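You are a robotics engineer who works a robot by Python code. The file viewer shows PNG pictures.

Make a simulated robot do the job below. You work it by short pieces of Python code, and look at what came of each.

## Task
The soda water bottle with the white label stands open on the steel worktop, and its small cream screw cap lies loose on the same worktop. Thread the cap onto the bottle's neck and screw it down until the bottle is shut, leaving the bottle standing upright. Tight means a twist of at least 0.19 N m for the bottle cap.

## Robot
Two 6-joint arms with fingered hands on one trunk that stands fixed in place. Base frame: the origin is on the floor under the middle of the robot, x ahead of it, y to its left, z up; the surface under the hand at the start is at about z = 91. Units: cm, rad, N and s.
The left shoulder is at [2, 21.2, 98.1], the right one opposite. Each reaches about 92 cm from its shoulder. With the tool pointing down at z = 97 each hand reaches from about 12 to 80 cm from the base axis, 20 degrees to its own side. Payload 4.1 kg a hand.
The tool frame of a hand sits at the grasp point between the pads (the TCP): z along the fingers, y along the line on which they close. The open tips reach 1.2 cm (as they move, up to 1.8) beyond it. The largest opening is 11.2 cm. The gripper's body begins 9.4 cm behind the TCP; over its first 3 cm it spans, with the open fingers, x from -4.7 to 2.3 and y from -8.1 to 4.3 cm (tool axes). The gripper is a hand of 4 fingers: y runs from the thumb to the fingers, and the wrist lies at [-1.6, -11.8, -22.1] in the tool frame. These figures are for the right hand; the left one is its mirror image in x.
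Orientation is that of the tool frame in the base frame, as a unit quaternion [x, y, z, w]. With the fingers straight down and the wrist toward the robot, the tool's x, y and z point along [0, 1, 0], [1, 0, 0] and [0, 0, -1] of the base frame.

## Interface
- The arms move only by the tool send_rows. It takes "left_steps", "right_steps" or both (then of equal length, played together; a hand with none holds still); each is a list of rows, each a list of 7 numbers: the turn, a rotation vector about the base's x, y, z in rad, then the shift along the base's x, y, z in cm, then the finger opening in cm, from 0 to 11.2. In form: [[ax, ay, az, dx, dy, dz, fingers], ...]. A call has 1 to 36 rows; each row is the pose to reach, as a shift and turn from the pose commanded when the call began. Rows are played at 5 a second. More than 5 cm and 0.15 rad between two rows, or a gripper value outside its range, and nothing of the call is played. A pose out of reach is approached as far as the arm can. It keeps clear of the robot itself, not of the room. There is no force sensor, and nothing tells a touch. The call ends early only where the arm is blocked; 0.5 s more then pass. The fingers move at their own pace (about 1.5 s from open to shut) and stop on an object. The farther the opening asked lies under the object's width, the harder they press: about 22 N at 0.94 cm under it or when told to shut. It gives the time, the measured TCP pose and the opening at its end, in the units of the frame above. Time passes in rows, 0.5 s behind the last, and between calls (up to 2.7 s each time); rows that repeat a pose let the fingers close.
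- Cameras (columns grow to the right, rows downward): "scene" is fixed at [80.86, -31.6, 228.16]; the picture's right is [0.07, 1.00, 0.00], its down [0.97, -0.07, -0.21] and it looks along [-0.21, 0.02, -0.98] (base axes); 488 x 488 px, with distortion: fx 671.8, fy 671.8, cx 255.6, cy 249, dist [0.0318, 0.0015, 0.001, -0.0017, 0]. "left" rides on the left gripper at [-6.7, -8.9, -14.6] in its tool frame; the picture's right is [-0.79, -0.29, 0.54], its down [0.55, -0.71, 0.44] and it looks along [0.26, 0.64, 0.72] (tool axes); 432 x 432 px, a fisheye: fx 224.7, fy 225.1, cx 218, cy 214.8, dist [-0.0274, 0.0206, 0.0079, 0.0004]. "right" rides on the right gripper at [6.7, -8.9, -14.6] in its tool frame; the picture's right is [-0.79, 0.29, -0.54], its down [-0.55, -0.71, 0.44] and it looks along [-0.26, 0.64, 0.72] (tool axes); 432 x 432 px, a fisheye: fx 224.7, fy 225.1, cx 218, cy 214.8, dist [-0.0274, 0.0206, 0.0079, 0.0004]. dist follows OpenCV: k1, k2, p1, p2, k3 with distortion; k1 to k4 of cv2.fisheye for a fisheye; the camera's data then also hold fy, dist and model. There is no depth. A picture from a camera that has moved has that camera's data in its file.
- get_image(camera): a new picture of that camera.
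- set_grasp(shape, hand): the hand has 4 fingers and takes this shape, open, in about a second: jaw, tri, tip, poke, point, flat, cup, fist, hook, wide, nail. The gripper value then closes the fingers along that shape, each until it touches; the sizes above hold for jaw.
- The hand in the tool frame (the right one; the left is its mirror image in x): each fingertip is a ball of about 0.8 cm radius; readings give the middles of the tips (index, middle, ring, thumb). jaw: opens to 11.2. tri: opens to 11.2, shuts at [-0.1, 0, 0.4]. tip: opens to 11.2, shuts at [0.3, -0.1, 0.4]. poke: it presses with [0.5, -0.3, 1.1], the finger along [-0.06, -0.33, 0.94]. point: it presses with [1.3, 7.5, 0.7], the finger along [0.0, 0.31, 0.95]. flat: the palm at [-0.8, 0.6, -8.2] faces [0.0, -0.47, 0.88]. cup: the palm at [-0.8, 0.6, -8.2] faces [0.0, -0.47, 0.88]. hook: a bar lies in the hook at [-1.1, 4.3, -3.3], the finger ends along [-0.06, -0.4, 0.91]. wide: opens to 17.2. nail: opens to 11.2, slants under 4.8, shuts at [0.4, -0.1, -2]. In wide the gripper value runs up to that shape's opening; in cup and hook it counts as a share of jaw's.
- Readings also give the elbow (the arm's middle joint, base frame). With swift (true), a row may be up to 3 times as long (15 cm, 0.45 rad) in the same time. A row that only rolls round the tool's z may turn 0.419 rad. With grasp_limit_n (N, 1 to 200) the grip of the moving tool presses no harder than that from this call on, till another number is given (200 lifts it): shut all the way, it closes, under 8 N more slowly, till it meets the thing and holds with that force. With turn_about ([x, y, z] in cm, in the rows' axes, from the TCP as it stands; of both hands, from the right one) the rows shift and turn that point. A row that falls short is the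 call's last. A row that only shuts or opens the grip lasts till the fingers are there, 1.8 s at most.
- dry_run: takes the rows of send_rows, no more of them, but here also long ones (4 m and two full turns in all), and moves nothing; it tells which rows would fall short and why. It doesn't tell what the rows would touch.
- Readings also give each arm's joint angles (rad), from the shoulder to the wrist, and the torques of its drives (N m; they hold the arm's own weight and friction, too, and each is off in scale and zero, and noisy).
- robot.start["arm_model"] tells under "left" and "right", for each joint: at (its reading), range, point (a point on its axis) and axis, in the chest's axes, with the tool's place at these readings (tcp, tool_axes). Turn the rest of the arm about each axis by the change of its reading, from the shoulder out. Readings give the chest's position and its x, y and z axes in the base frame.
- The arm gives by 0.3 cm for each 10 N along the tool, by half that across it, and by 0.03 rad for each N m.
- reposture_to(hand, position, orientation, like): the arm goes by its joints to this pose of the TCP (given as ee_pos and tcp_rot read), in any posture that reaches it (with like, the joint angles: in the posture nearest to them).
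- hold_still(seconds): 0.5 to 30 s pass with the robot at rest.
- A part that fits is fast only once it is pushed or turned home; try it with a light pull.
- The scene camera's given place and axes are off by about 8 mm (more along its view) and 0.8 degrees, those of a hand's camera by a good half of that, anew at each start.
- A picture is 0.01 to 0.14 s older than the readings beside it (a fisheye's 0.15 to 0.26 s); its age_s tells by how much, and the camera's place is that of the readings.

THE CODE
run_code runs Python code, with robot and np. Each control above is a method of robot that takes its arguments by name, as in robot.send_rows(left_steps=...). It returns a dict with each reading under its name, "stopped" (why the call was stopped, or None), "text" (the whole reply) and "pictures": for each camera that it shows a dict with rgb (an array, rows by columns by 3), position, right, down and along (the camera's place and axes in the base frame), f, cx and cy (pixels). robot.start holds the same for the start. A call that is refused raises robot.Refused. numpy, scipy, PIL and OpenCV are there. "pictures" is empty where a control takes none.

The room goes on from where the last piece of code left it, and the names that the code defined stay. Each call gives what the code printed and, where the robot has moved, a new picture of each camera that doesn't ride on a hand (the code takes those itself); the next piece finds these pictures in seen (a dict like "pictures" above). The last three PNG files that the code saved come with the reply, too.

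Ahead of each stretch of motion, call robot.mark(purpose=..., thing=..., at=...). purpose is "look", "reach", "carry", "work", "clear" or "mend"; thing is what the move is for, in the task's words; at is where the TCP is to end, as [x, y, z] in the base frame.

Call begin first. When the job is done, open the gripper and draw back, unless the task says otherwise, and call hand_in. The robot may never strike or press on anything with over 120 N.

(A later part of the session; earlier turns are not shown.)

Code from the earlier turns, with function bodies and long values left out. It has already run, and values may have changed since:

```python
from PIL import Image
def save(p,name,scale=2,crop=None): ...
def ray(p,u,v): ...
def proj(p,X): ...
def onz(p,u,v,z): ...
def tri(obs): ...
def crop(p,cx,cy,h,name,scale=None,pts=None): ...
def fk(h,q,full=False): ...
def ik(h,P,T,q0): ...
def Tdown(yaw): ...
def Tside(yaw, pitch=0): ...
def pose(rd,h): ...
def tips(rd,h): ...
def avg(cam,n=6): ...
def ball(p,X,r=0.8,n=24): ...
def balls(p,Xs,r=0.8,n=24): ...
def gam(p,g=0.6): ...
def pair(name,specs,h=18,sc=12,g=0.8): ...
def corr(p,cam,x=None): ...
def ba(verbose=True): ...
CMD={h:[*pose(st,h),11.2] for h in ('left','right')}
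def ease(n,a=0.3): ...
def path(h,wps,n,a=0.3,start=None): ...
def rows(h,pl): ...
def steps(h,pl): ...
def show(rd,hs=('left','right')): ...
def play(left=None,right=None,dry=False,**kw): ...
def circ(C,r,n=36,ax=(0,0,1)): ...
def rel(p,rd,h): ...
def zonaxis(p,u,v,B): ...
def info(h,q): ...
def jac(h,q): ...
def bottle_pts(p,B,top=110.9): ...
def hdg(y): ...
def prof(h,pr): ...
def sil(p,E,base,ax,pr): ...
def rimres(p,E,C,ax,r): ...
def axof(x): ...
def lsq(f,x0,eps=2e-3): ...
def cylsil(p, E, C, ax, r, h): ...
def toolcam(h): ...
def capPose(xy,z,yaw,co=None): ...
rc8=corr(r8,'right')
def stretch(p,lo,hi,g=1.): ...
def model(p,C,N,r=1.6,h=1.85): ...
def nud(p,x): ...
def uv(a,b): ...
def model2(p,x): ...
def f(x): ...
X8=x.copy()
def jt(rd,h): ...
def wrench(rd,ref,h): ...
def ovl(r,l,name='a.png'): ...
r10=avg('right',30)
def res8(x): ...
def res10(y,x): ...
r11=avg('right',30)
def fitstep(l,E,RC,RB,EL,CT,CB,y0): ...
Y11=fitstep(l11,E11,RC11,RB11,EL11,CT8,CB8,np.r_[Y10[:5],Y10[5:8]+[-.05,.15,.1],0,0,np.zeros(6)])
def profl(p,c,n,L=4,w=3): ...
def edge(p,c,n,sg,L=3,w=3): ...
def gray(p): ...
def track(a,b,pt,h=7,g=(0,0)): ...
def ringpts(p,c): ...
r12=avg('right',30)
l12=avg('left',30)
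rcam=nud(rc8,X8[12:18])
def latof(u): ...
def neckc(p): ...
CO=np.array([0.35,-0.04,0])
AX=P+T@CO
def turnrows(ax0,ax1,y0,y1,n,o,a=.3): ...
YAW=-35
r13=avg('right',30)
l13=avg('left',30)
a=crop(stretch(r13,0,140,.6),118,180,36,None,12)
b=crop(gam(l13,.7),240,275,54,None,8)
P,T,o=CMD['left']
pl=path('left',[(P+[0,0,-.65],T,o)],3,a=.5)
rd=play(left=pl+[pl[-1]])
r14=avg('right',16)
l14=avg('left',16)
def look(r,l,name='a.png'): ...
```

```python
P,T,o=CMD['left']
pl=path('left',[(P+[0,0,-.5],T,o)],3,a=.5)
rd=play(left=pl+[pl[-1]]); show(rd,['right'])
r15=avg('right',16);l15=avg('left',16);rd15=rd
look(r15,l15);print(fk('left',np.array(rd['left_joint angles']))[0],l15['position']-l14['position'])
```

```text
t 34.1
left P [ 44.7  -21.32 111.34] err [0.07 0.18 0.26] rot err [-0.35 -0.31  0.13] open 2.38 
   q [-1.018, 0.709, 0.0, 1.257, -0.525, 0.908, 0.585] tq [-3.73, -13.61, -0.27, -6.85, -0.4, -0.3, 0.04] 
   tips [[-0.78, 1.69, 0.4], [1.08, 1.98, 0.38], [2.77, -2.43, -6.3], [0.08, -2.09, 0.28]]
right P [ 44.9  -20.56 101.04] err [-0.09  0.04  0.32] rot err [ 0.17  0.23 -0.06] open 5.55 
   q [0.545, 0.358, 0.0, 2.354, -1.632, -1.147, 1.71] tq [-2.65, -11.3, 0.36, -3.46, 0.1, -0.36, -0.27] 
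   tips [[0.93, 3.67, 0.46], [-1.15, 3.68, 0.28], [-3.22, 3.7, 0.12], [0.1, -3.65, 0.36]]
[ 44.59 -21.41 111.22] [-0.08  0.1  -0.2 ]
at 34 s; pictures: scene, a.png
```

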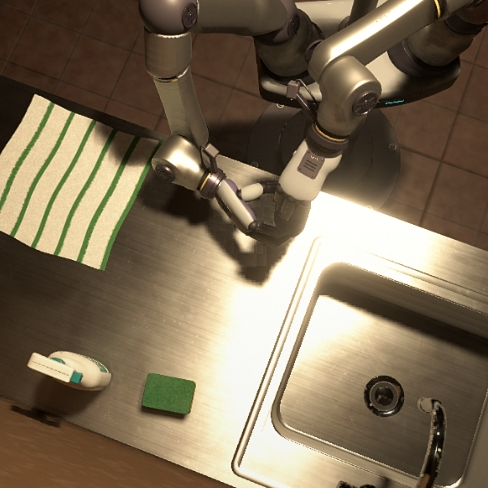

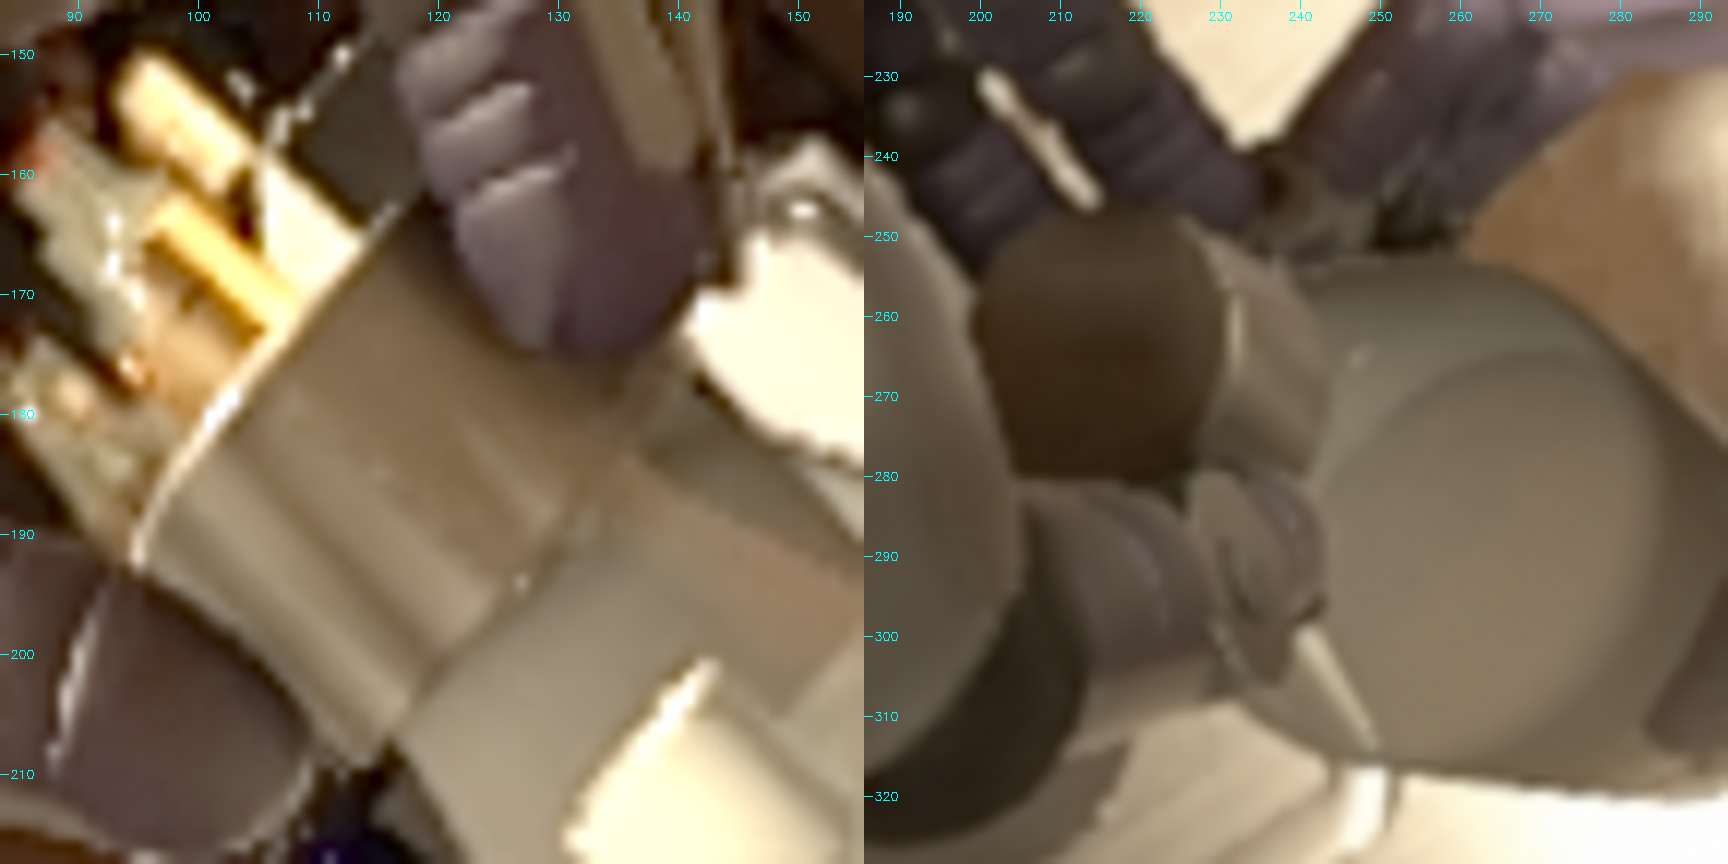

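```python
P,T,o=CMD['left']; AX=P+T@CO; print(AX)
AX2=AX+[0,0,-.05]
pl=turnrows(AX,AX2,YAW,-90,8,o,.35); print(steps('left',pl))
r=robot.dry_run(left_steps=rows('left',pl)); print(r['text'])
rd=play(left=pl+[pl[-1]]); show(rd,['right']); YAW=-90; AX=AX2
r16=avg('right',16);l16=avg('left',16);rd16=rd
look(r16,l16);print(fk('left',np.array(rd['left_joint angles']))[0],neckc(r16))
```

```text
[ 44.8  -21.19 111.08]
(np.float64(0.06564703093079621), 0.1846021324224772)
every row is in reach
left fingertips at the last pose, as now bent (base frame): [[43.7, -22.8, 110.7], [45.6, -23.1, 110.7], [47.3, -18.7, 117.4], [44.5, -19.0, 110.8]]
t 36.4
left P [ 44.42 -21.12 111.31] err [-0.03  0.11  0.28] rot err [-0.34  0.11 -0.  ] open 2.37 
   q [-0.845, 0.911, 0.0, 0.644, 0.202, 1.361, -0.744] tq [-4.02, -14.68, -0.27, -6.66, -0.12, -0.52, -0.03] 
   tips [[-0.78, 1.69, 0.4], [1.08, 1.98, 0.38], [2.77, -2.43, -6.3], [0.08, -2.09, 0.28]]
right P [ 45.13 -20.76 101.05] err [ 0.14 -0.16  0.33] rot err [ 0.11  0.17 -0.12] open 5.55 
   q [0.546, 0.36, 0.0, 2.353, -1.63, -1.147, 1.71] tq [-2.74, -11.12, 0.5, -3.03, -0.26, -0.59, -0.31] 
   tips [[0.93, 3.67, 0.46], [-1.15, 3.68, 0.28], [-3.13, 3.66, -0.01], [0.1, -3.65, 0.36]]
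[ 44.57 -21.11 111.28] (array([ 1.47, -1.33]), np.float64(0.07))
at 36 s; pictures: scene, a.png
```

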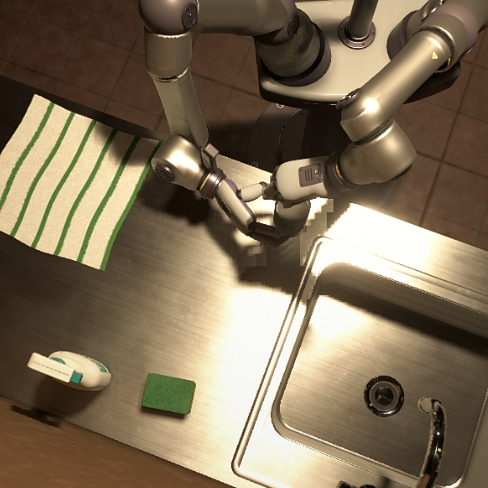

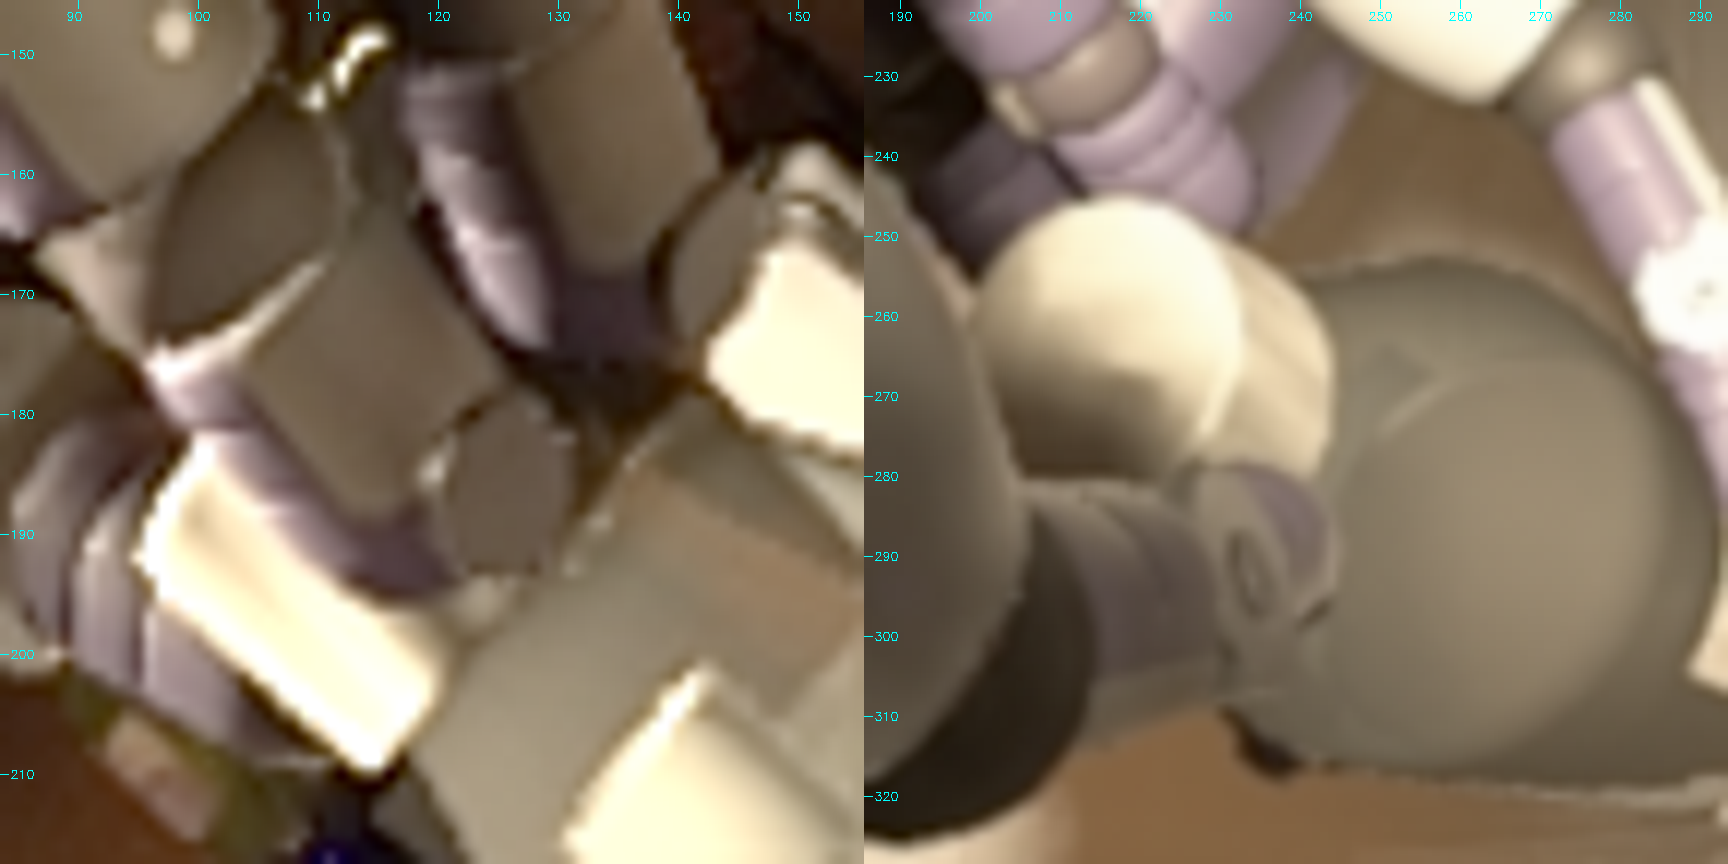

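```python
def stroke(zg,ze,yb=24,ye=-90,nb=9,nf=11,axy=(44.84,-21.12),grip=1.0):
    global AX,YAW
    P,T,_=CMD['left']; OP=4.6
    A1=np.array([axy[0],axy[1],zg]); A2=np.array([axy[0],axy[1],ze])
    pl=[(P,T,OP)]+turnrows(AX,A1,YAW,yb,nb,OP,.3)
    pl+=[(pl[-1][0],pl[-1][1],grip)]
    fw=turnrows(A1,A2,yb,ye,nf,grip,.25)
    for i,(p,t,o) in enumerate(fw):   # light press from the start of the stroke
        p[2]=max(ze,min(p[2],zg-0.6*(zg-ze)*min(1,(i+1)/2)))
    pl+=fw+[fw[-1]]
    print(steps('left',pl)); r=robot.dry_run(left_steps=rows('left',pl)); print(r['text'].split('\n')[0])
    assert 'every row is in reach' in r['text'],r['text']
    rd=play(left=pl); show(rd,['right']); AX=A2;YAW=ye
    print('fk',fk('left',np.array(rd['left_joint angles']))[0]); return rd
rd17=stroke(111.25,110.95)
r17=avg('right',16);l17=avg('left',16)
look(r17,l17); save(gam(r17,.7),'r.png',2); save(gam(l17,.8),'l.png',2)
```

```text
(np.float64(0.12134965420242635), 0.31582148369421226)
every row is in reach
t 43.5
left P [ 44.54 -21.09 111.21] err [0.05 0.07 0.26] rot err [-0.23 -0.11 -0.23] open 2.4 
   q [-0.845, 0.913, 0.0, 0.642, 0.202, 1.363, -0.749] tq [-5.48, -14.86, -0.33, -5.92, 0.42, 0.06, 0.13] 
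   tips [[-0.79, 1.9, 0.34], [1.08, 1.98, 0.38], [2.77, -2.43, -6.3], [0.08, -2.09, 0.28]]
right P [ 45.1  -20.76 101.06] err [ 0.11 -0.16  0.34] rot err [ 0.17 -0.01 -0.27] open 5.45 
   q [0.546, 0.358, 0.0, 2.356, -1.63, -1.148, 1.707] tq [-2.83, -11.08, 0.21, -3.6, 0.04, -0.44, -0.19] 
   tips [[0.93, 3.54, 0.37], [-1.15, 3.68, 0.28], [-3.23, 3.74, -0.02], [0.05, -3.71, 0.34]]
fk [ 44.59 -21.12 111.21]
at 43 s; pictures: scene, a.png, r.png, l.png
```

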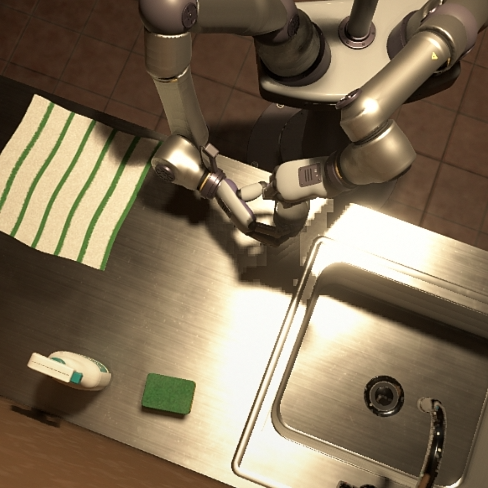

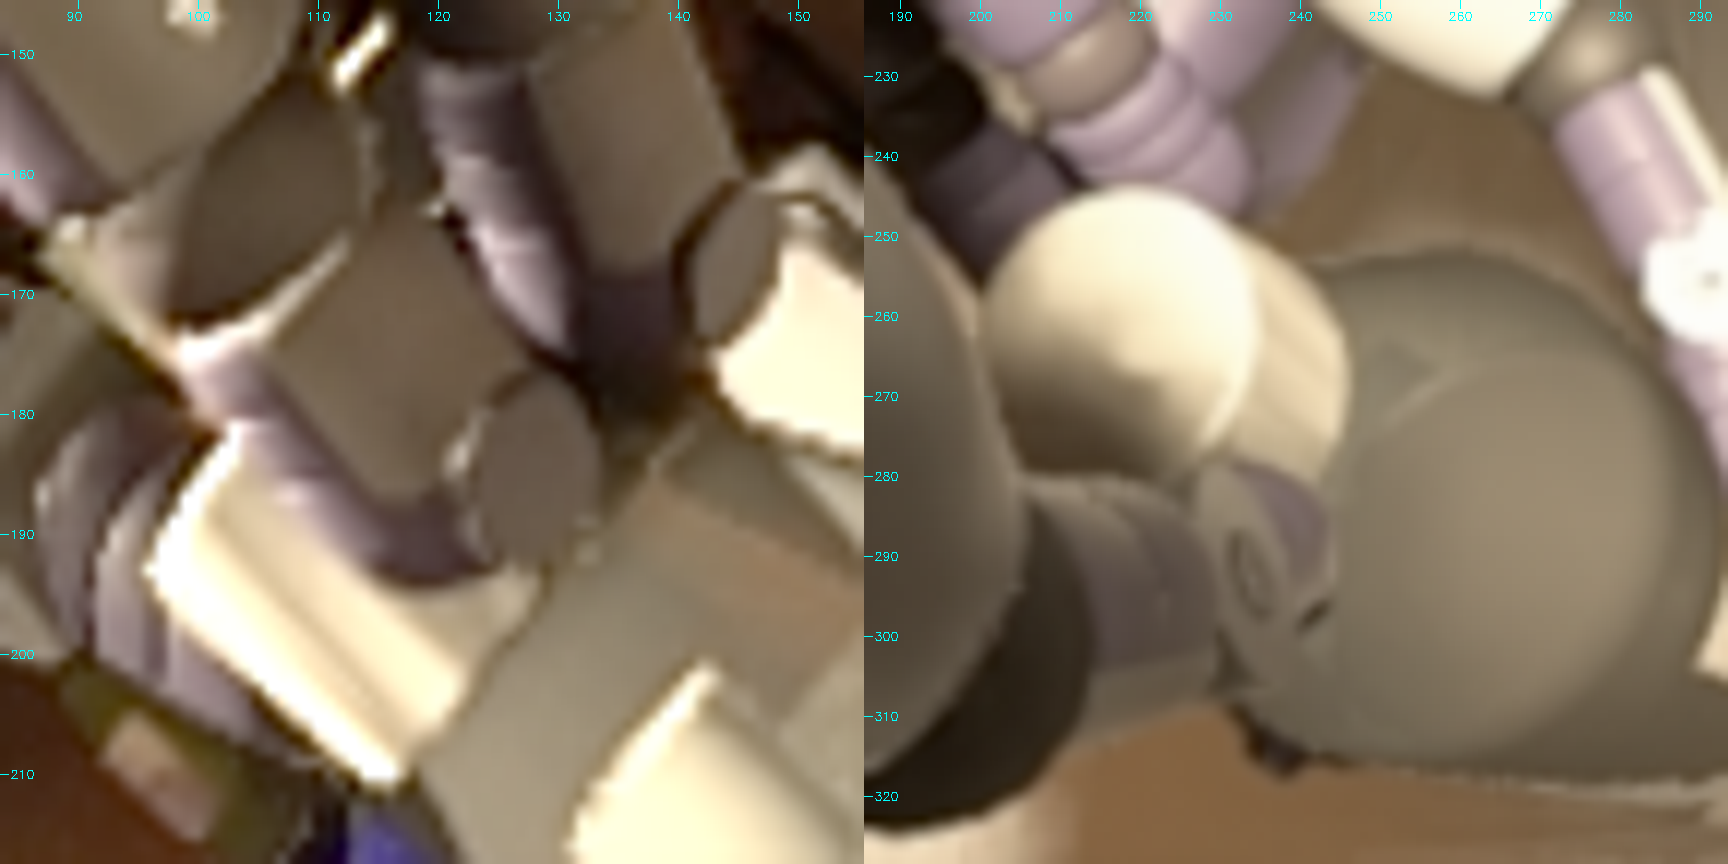

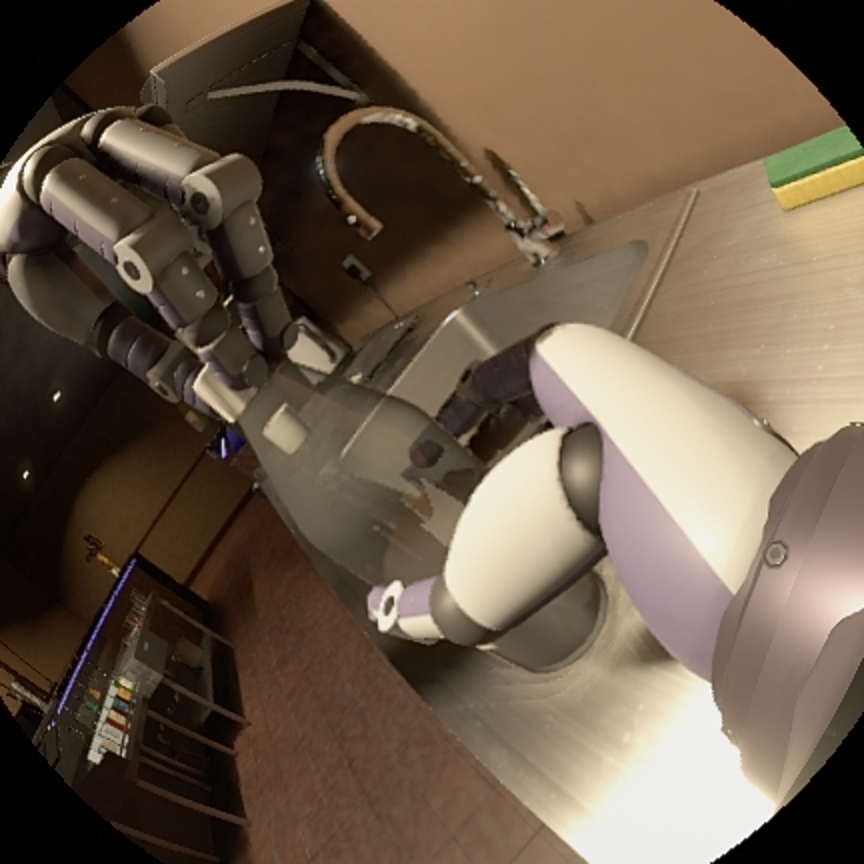

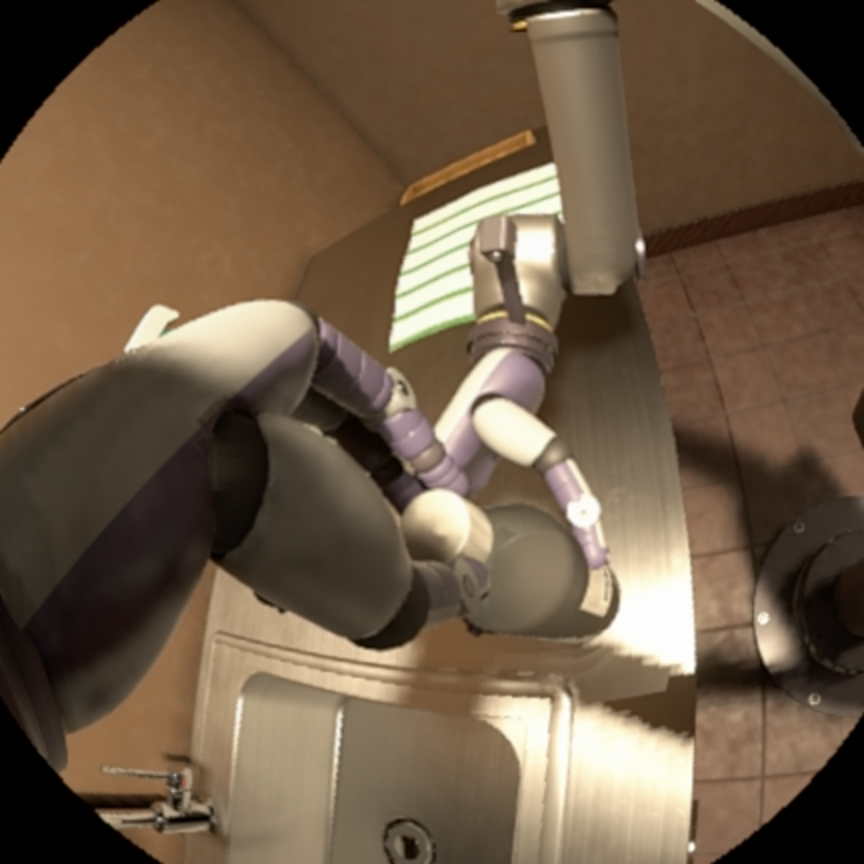

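```python
print('wrench 17 vs 16',wrench(rd17,rd16,'left'),wrench(rd17,rd16,'right'))
rd18=stroke(111.1,110.82,axy=(44.88,-21.1))
r18=avg('right',16);l18=avg('left',16)
print('wrench 18 vs 16',wrench(rd18,rd16,'left'),wrench(rd18,rd16,'right'))
look(r18,l18)
a=crop(gam(l17,.8),270,280,50,None,8);b=crop(gam(l18,.8),270,280,50,None,8)
c=crop(gam(r17,.6),225,275,80,None,5);d=crop(gam(r18,.6),225,275,80,None,5)
Image.fromarray(np.vstack([np.hstack([a,b]),np.hstack([c,d])])).save('b.png')
```

```text
wrench 17 vs 16 [ 6.63 -2.31  2.15  0.62  0.78 -0.54] [-2.43  0.05 -0.44  0.1  -0.19 -0.15]
(np.float64(0.11909162455865904), 0.31582148369421226)
every row is in reach
t 50.6
left P [ 44.69 -21.07 110.95] err [0.16 0.07 0.13] rot err [-0.23 -0.11  0.46] open 2.34 
   q [-0.843, 0.904, 0.0, 0.668, 0.199, 1.34, -0.744] tq [-5.78, -16.63, -0.19, -6.4, 0.44, 0.52, -0.05] 
   tips [[-0.79, 1.9, 0.34], [1.03, 1.8, 0.42], [2.77, -2.43, -6.3], [-0.47, -2.09, 0.31]]
right P [ 45.1  -20.75 101.04] err [ 0.11 -0.15  0.32] rot err [ 0.06 -0.02 -0.39] open 5.5 
   q [0.545, 0.356, 0.0, 2.361, -1.62, -1.147, 1.696] tq [-2.88, -11.15, 0.3, -4.02, 0.37, -0.38, -0.09] 
   tips [[0.93, 3.54, 0.37], [-1.09, 3.64, 0.44], [-3.26, 3.56, 0.02], [0.05, -3.71, 0.34]]
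fk [ 44.73 -21.07 111.01]
wrench 18 vs 16 [ 7.65 -4.28 -0.48  0.57  0.76 -0.24] [-4.11 -0.19 -0.94  0.16 -0.29 -0.09]
at 51 s; pictures: scene, a.png, b.png
```

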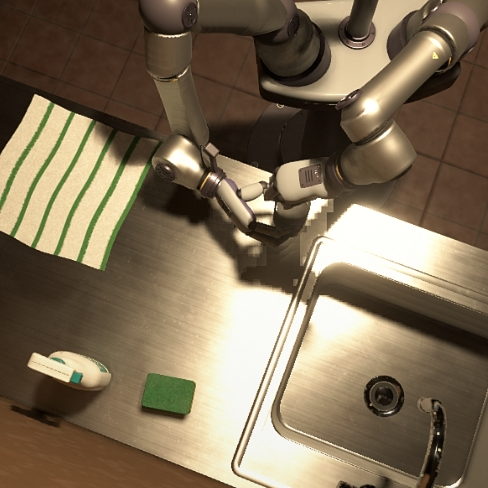

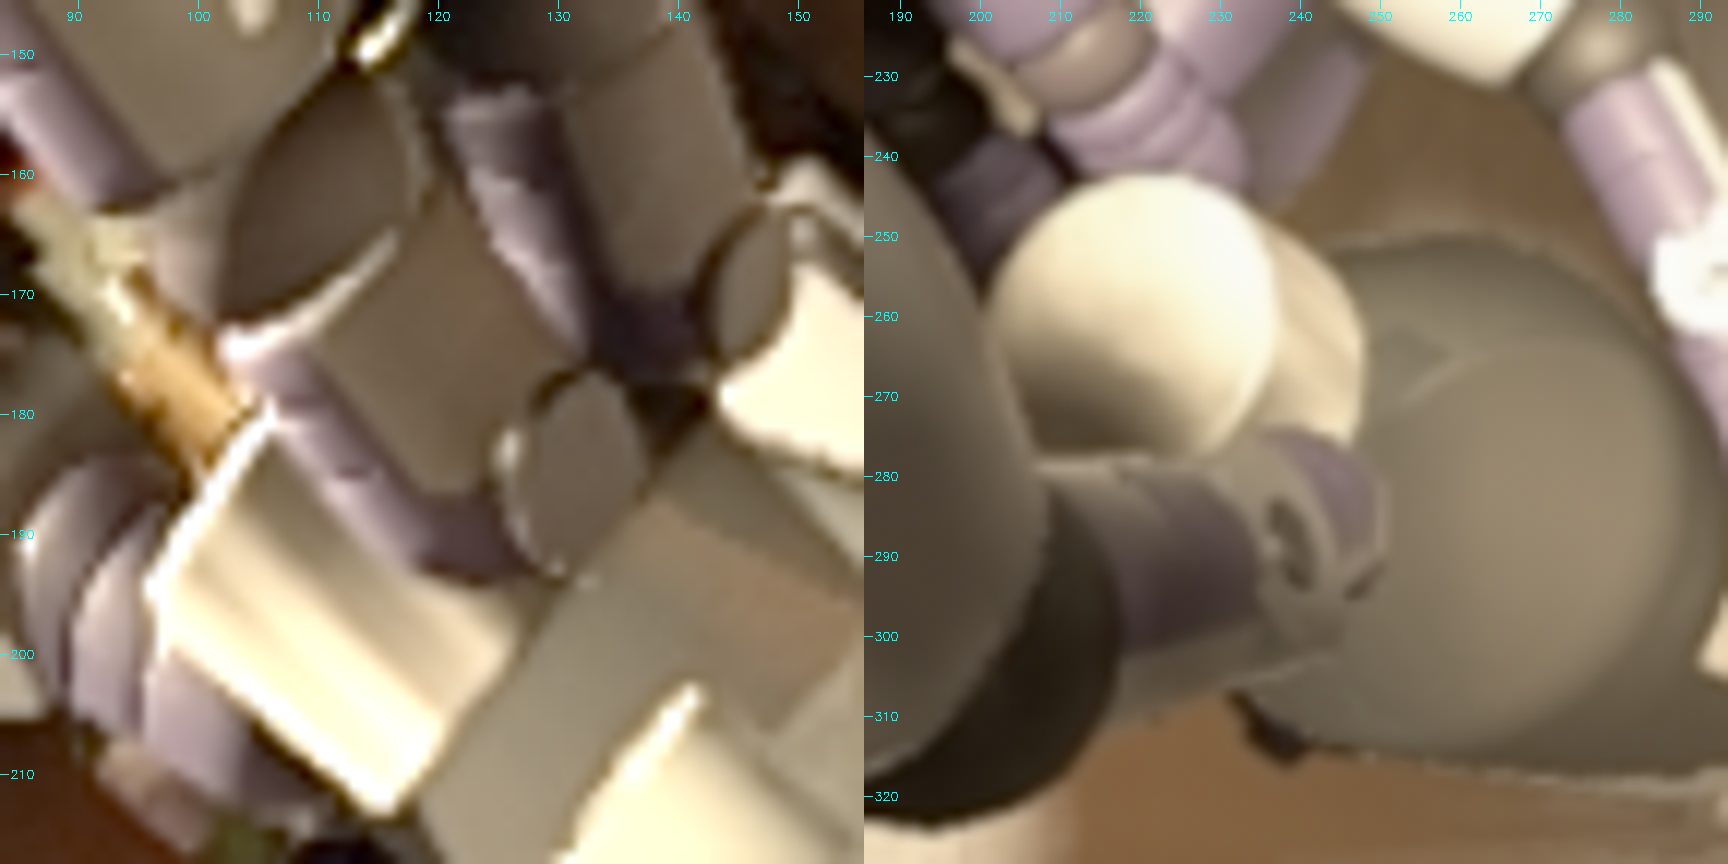

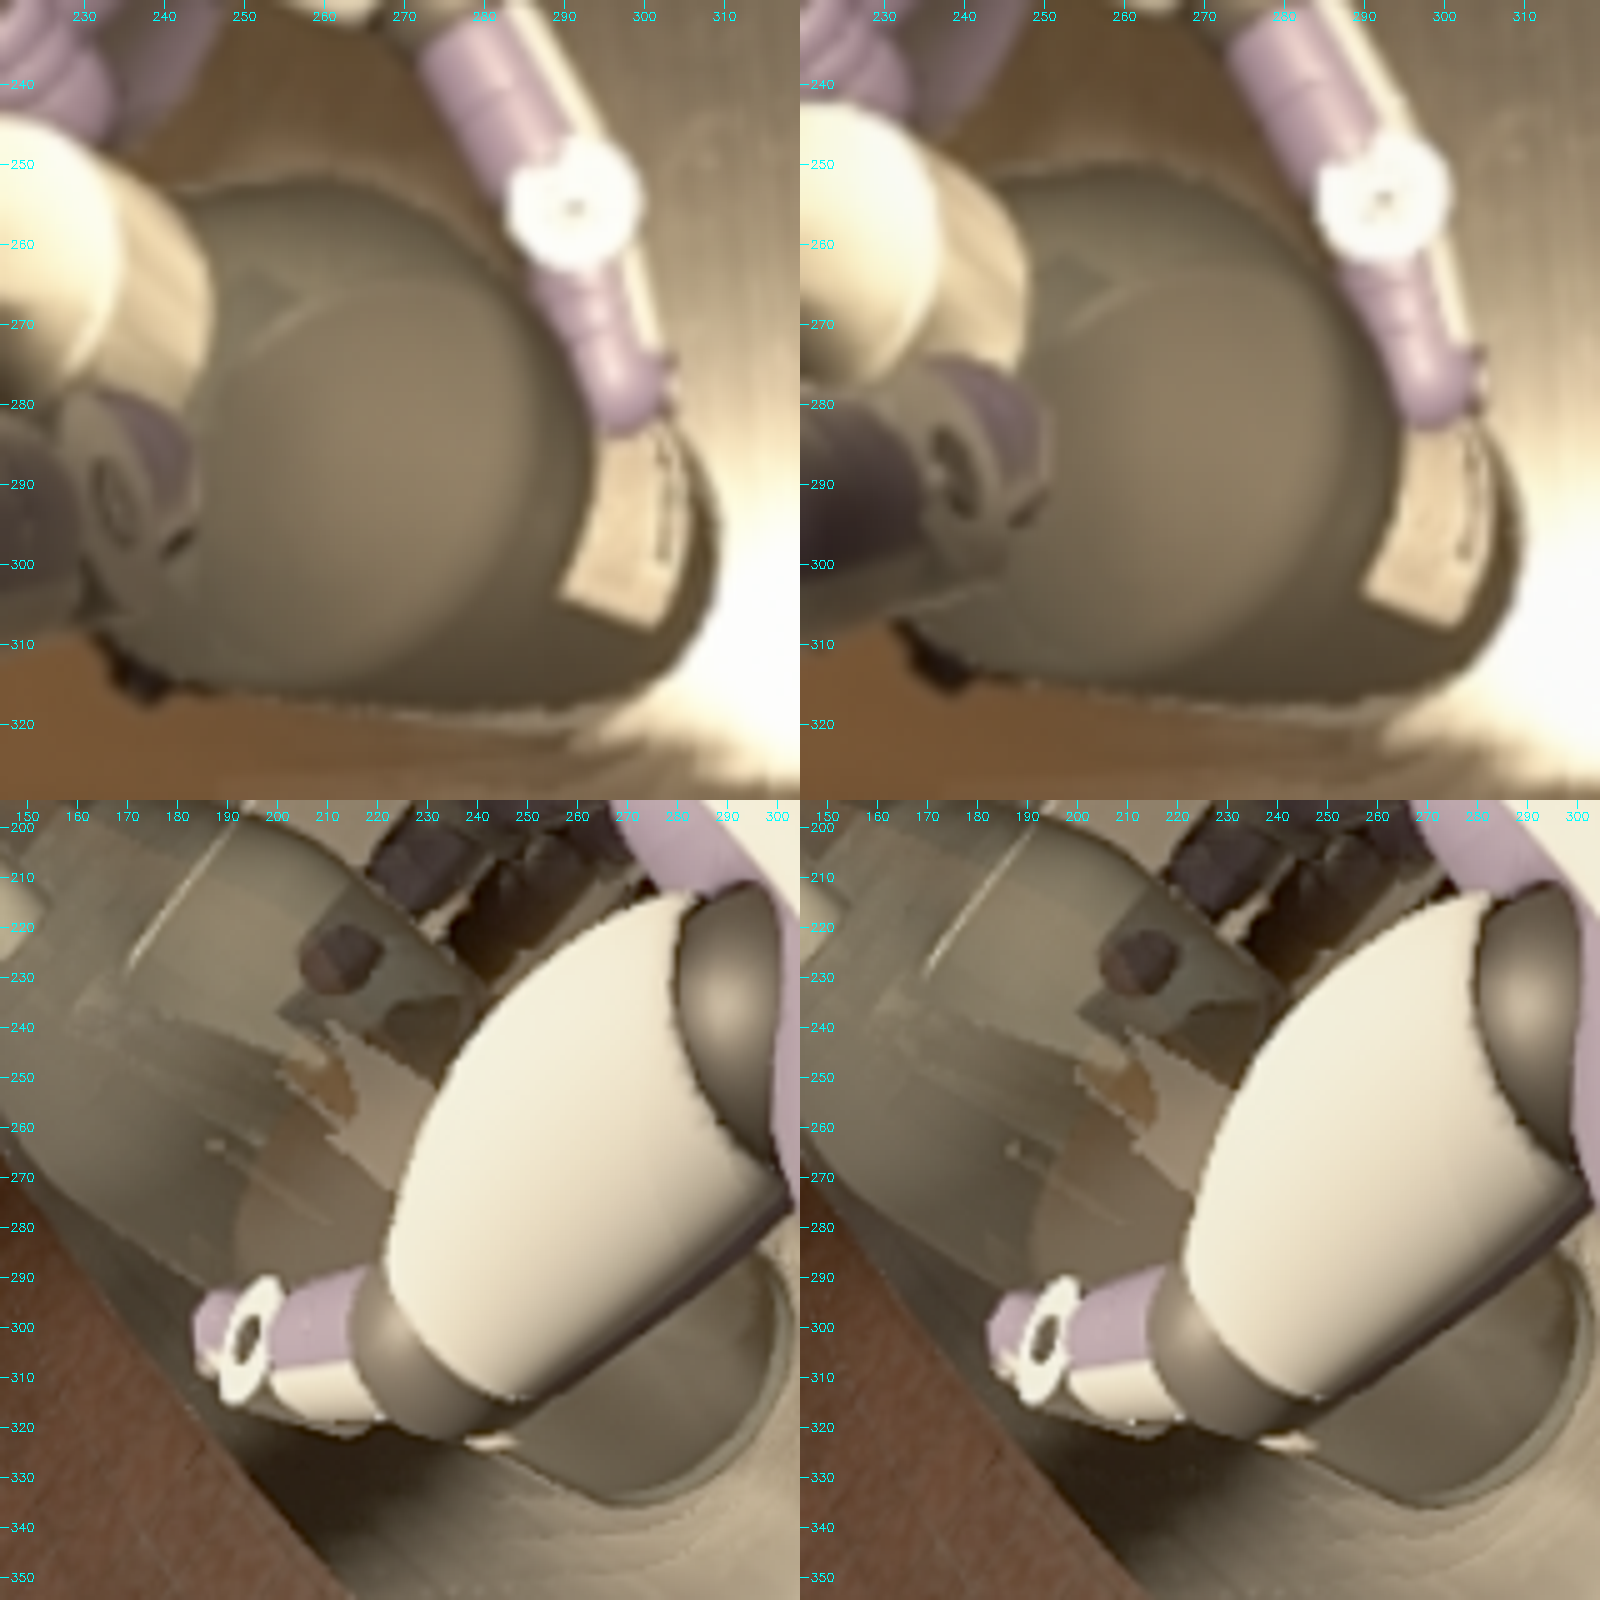

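```python
def readn(n,first=None):
    R=([first] if first else [])+[robot.hold_still(seconds=0.5) for i in range(n)]
    out=dict(R[-1])
    for h in ('left','right'): out[h+'_joint torques']=np.mean([r[h+'_joint torques'] for r in R],0)
    return out
P,T,_=CMD['left']; OP=4.6
A1=np.array([44.98,-21.1,110.92])
pl=[(P,T,OP)]+turnrows(AX,A1,YAW,-25,6,OP,.35)
pl+=[(pl[-1][0],pl[-1][1],0.0)]
print(steps('left',pl))
rd=play(left=pl); show(rd,['right']); AX=A1;YAW=-25
rd19=readn(1,rd); print(rd19['left_joint torques'],rd19['right_joint torques'])
r19=avg('right',16);l19=avg('left',16); look(r19,l19)
```

```text
(np.float64(0.12481331310207816), 0.2907433776135495)
t 54.7
left P [ 44.89 -21.5  110.9 ] err [ 0.02 -0.07 -0.02] rot err [-0.26 -0.44  0.19] open 2.61 
   q [-1.04, 0.728, 0.0, 1.271, -0.644, 0.958, 0.829] tq [-3.27, -16.33, -0.39, -9.13, -1.03, -0.59, 0.02] 
   tips [[-0.89, 1.73, 0.46], [1.14, 1.91, 0.4], [2.69, -2.25, -4.91], [-0.09, -2.22, 0.33]]
right P [ 45.13 -20.73 101.  ] err [ 0.14 -0.13  0.28] rot err [ 0.22  0.18 -0.  ] open 5.5 
   q [0.546, 0.361, 0.0, 2.354, -1.63, -1.148, 1.707] tq [-2.81, -11.39, 0.39, -3.69, -0.16, -0.87, -0.17] 
   tips [[0.87, 3.65, 0.45], [-1.08, 3.66, 0.4], [-3.18, 3.72, 0.03], [0.06, -3.68, 0.26]]
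[ -3.33 -16.21  -0.33  -9.51  -0.98  -0.51  -0.02] [ -2.77 -11.59   0.33  -3.59  -0.13  -0.83  -0.17]
at 55 s; pictures: scene, a.png
```

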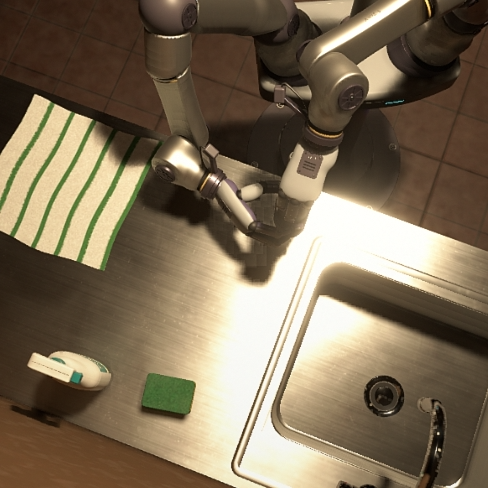

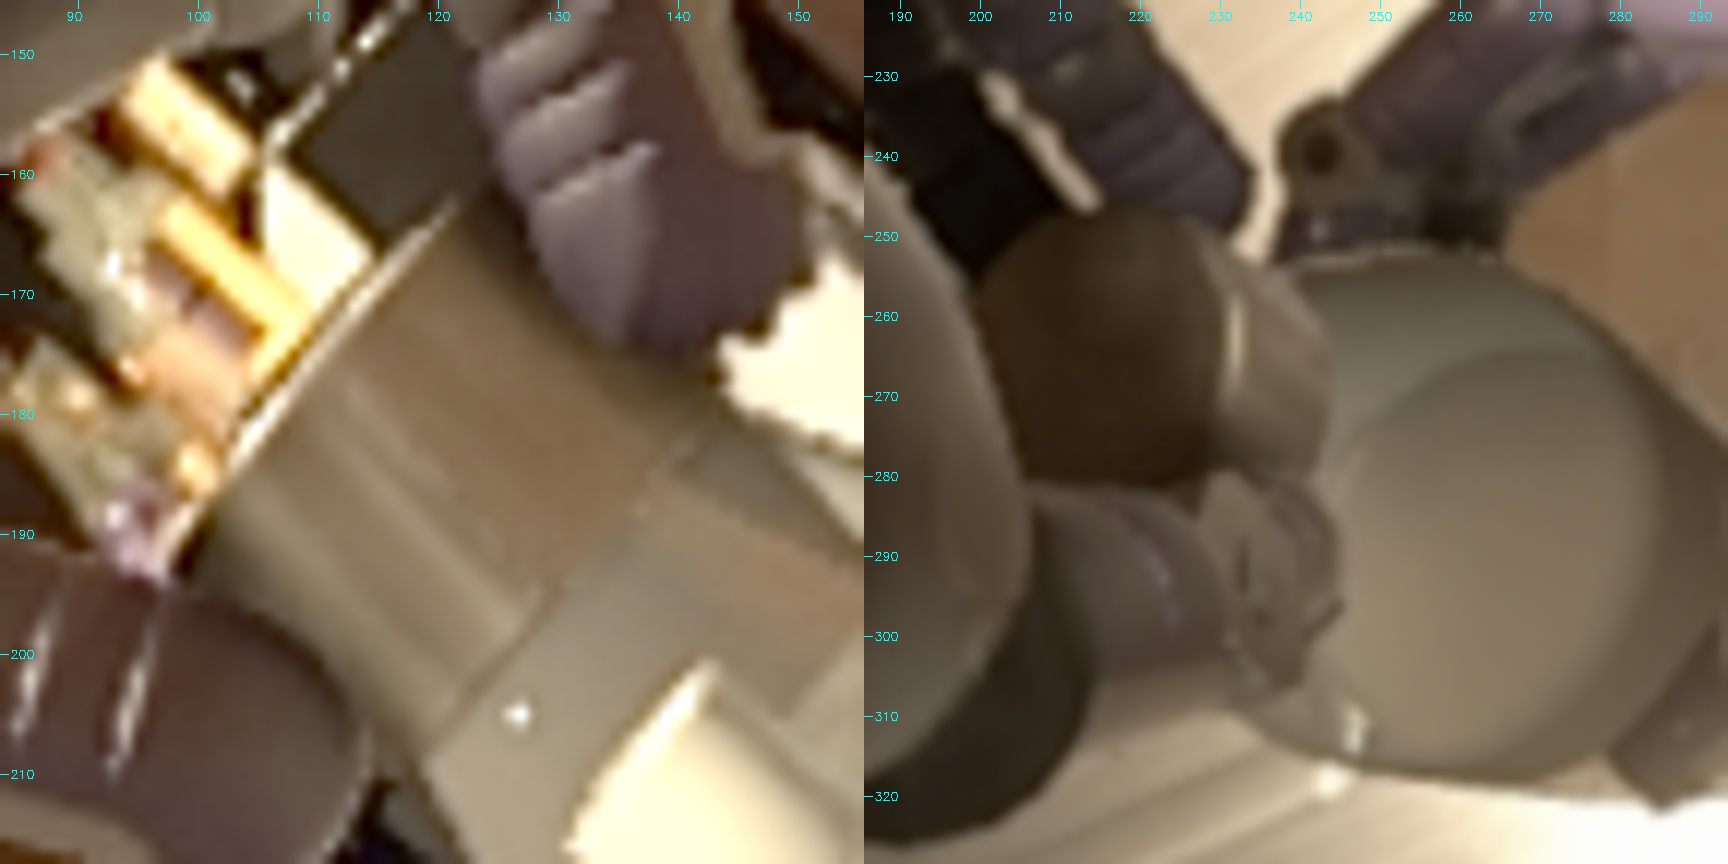

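```python
A2=AX+[0,0,-.04]
pl=turnrows(AX,A2,YAW,-55,6,0.0,.35)
rd=play(left=pl+[pl[-1]]); show(rd,['right']); AX=A2;YAW=-55
rd20=readn(1,rd); print(rd20['left_joint torques'],rd20['right_joint torques']); show(rd20)
r20=avg('right',16);l20=avg('left',16); look(r20,l20)
```

```text
t 57.1
left P [ 44.7  -21.26 110.88] err [-0.02  0.07  0.  ] rot err [-0.12 -0.4   0.64] open 2.18 
   q [-0.955, 0.721, 0.0, 1.155, -0.232, 0.904, 0.049] tq [-4.54, -15.95, -0.24, -8.13, -0.34, -0.35, -0.2] 
   tips [[-0.83, 1.71, 0.51], [1.11, 1.85, 0.38], [2.81, -2.43, -6.25], [-0.69, -1.98, 0.33]]
right P [ 45.14 -20.77 101.01] err [ 0.15 -0.17  0.29] rot err [ 0.17  0.07 -0.63] open 5.49 
   q [0.545, 0.358, 0.0, 2.361, -1.618, -1.145, 1.698] tq [-2.76, -11.76, 0.3, -3.61, 0.01, -0.79, -0.19] 
   tips [[0.87, 3.65, 0.45], [-1.08, 3.66, 0.4], [-3.18, 3.72, 0.03], [0.01, -3.83, 0.27]]
[ -4.15 -16.13  -0.32  -8.12  -0.53  -0.34  -0.22] [ -2.87 -11.55   0.36  -3.68  -0.11  -0.82  -0.17]
left P [ 44.65 -21.25 110.88] err [-0.07  0.08  0.  ] rot err [-0.18 -0.18  0.75] open 2.21 
   q [-0.956, 0.721, 0.0, 1.155, -0.234, 0.904, 0.052] tq [ -4.15 -16.13  -0.32  -8.12  -0.53  -0.34  -0.22] 
   tips [[-0.83, 1.67, 0.45], [1.07, 1.91, 0.46], [2.81, -2.43, -6.25], [-0.31, -2.09, 0.37]]
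right P [ 45.16 -20.75 101.01] err [ 0.17 -0.15  0.29] rot err [ 0.17  0.07 -0.63] open 5.49 
   q [0.545, 0.358, 0.0, 2.361, -1.616, -1.145, 1.698] tq [ -2.87 -11.55   0.36  -3.68  -0.11  -0.82  -0.17] 
   tips [[0.87, 3.65, 0.45], [-1.08, 3.66, 0.4], [-3.16, 3.71, 0.13], [0.01, -3.83, 0.27]]
at 58 s; pictures: scene, a.png
```

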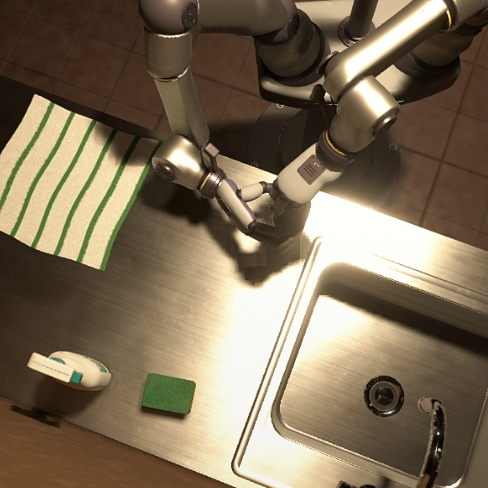

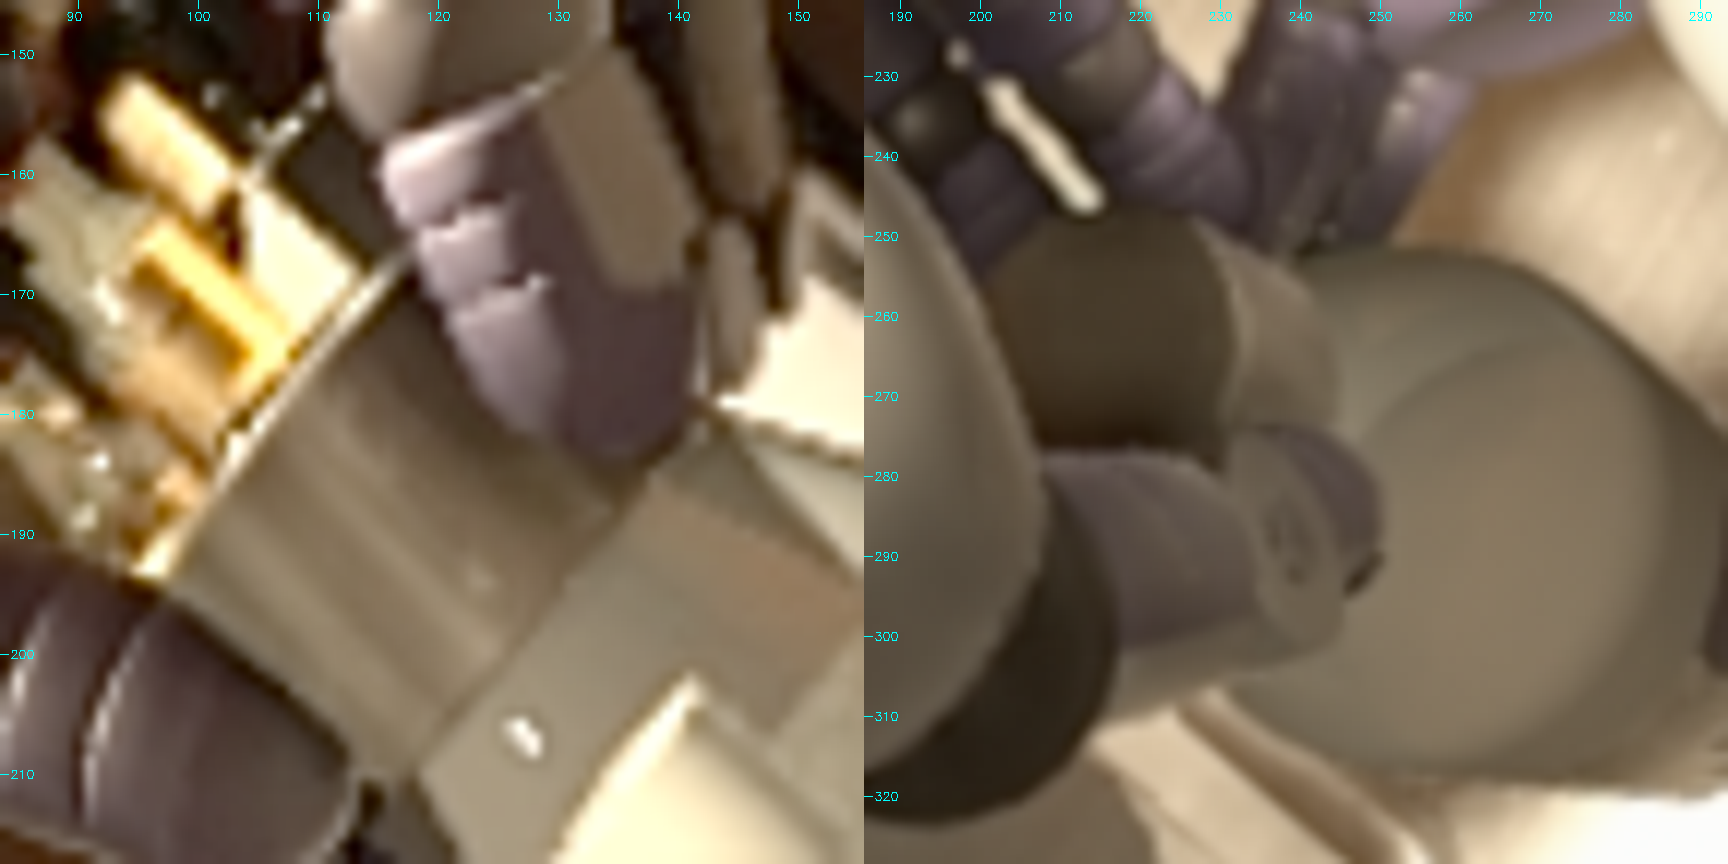

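```python
P,T,_=CMD['left']
END=np.array([41.,-2.,120.])
robot.mark(purpose='clear',thing='screw cap',at=END.tolist())
pl=[(P,T,5.5)]+path('left',[(P+[-.3,.5,3.6],Tdown(-53),6.5),(P+[-2,7,7.5],Tdown(-45),9),(END,Tdown(-30),11.2)],10,a=.3,start=(P,T,5.5))
pl=[(p,t,(5.5 if i<3 else 11.2)) for i,(p,t,o) in enumerate(pl)]
print(steps('left',pl),[p[2].round(1) for p,t,o in pl]); r=robot.dry_run(left_steps=rows('left',pl)); assert 'every row is in reach' in r['text'],r['text']
rd=play(left=pl); show(rd,['right'])
r21=avg('right',30);l21=avg('left',16);rd21=rd
x=X8.copy(); x[:3]=Y11[:3]; x[5:8]=Y11[:3]+[0,0,-1.7]; x[8:10]=0
a=crop(stretch(r21,0,200,.6),122,186,36,None,12,model2(rcam,x));b=crop(gam(l21,.8),355,200,54,None,8)
Image.fromarray(np.hstack([a,b])).save('a.png'); save(l21,'l.png',2)
```

```text
(np.float64(3.6607178282050215), 0.07077978785224719) [np.float64(110.9), np.float64(111.3), np.float64(113.1), np.float64(115.5), np.float64(117.4), np.float64(118.5), np.float64(119.2), np.float64(119.7), np.float64(119.9), np.float64(120.0), np.float64(120.0)]
t 61.3
left P [ 40.96  -1.8  120.21] err [-0.04  0.2   0.21] rot err [-0.08 -0.31  0.16] open 10.74 
   q [-0.923, 0.253, 0.0, 1.518, -0.494, 1.063, 0.478] tq [-2.73, -7.22, -0.25, -9.23, -0.77, -0.65, -0.03] 
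   tips [[-1.24, 6.26, 0.43], [1.05, 6.45, 0.4], [2.75, -2.08, -4.53], [0.06, -6.41, 0.16]]
right P [ 45.14 -20.73 101.  ] err [ 0.15 -0.13  0.28] rot err [ 0.28  0.12 -0.05] open 5.59 
   q [0.546, 0.361, 0.0, 2.353, -1.632, -1.148, 1.709] tq [-2.96, -11.92, 0.27, -3.01, -0.24, -0.73, -0.27] 
   tips [[0.94, 3.73, 0.46], [-1.08, 3.66, 0.4], [-3.16, 3.71, 0.13], [0.08, -3.68, 0.28]]
at 61 s; pictures: scene, a.png, l.png
```

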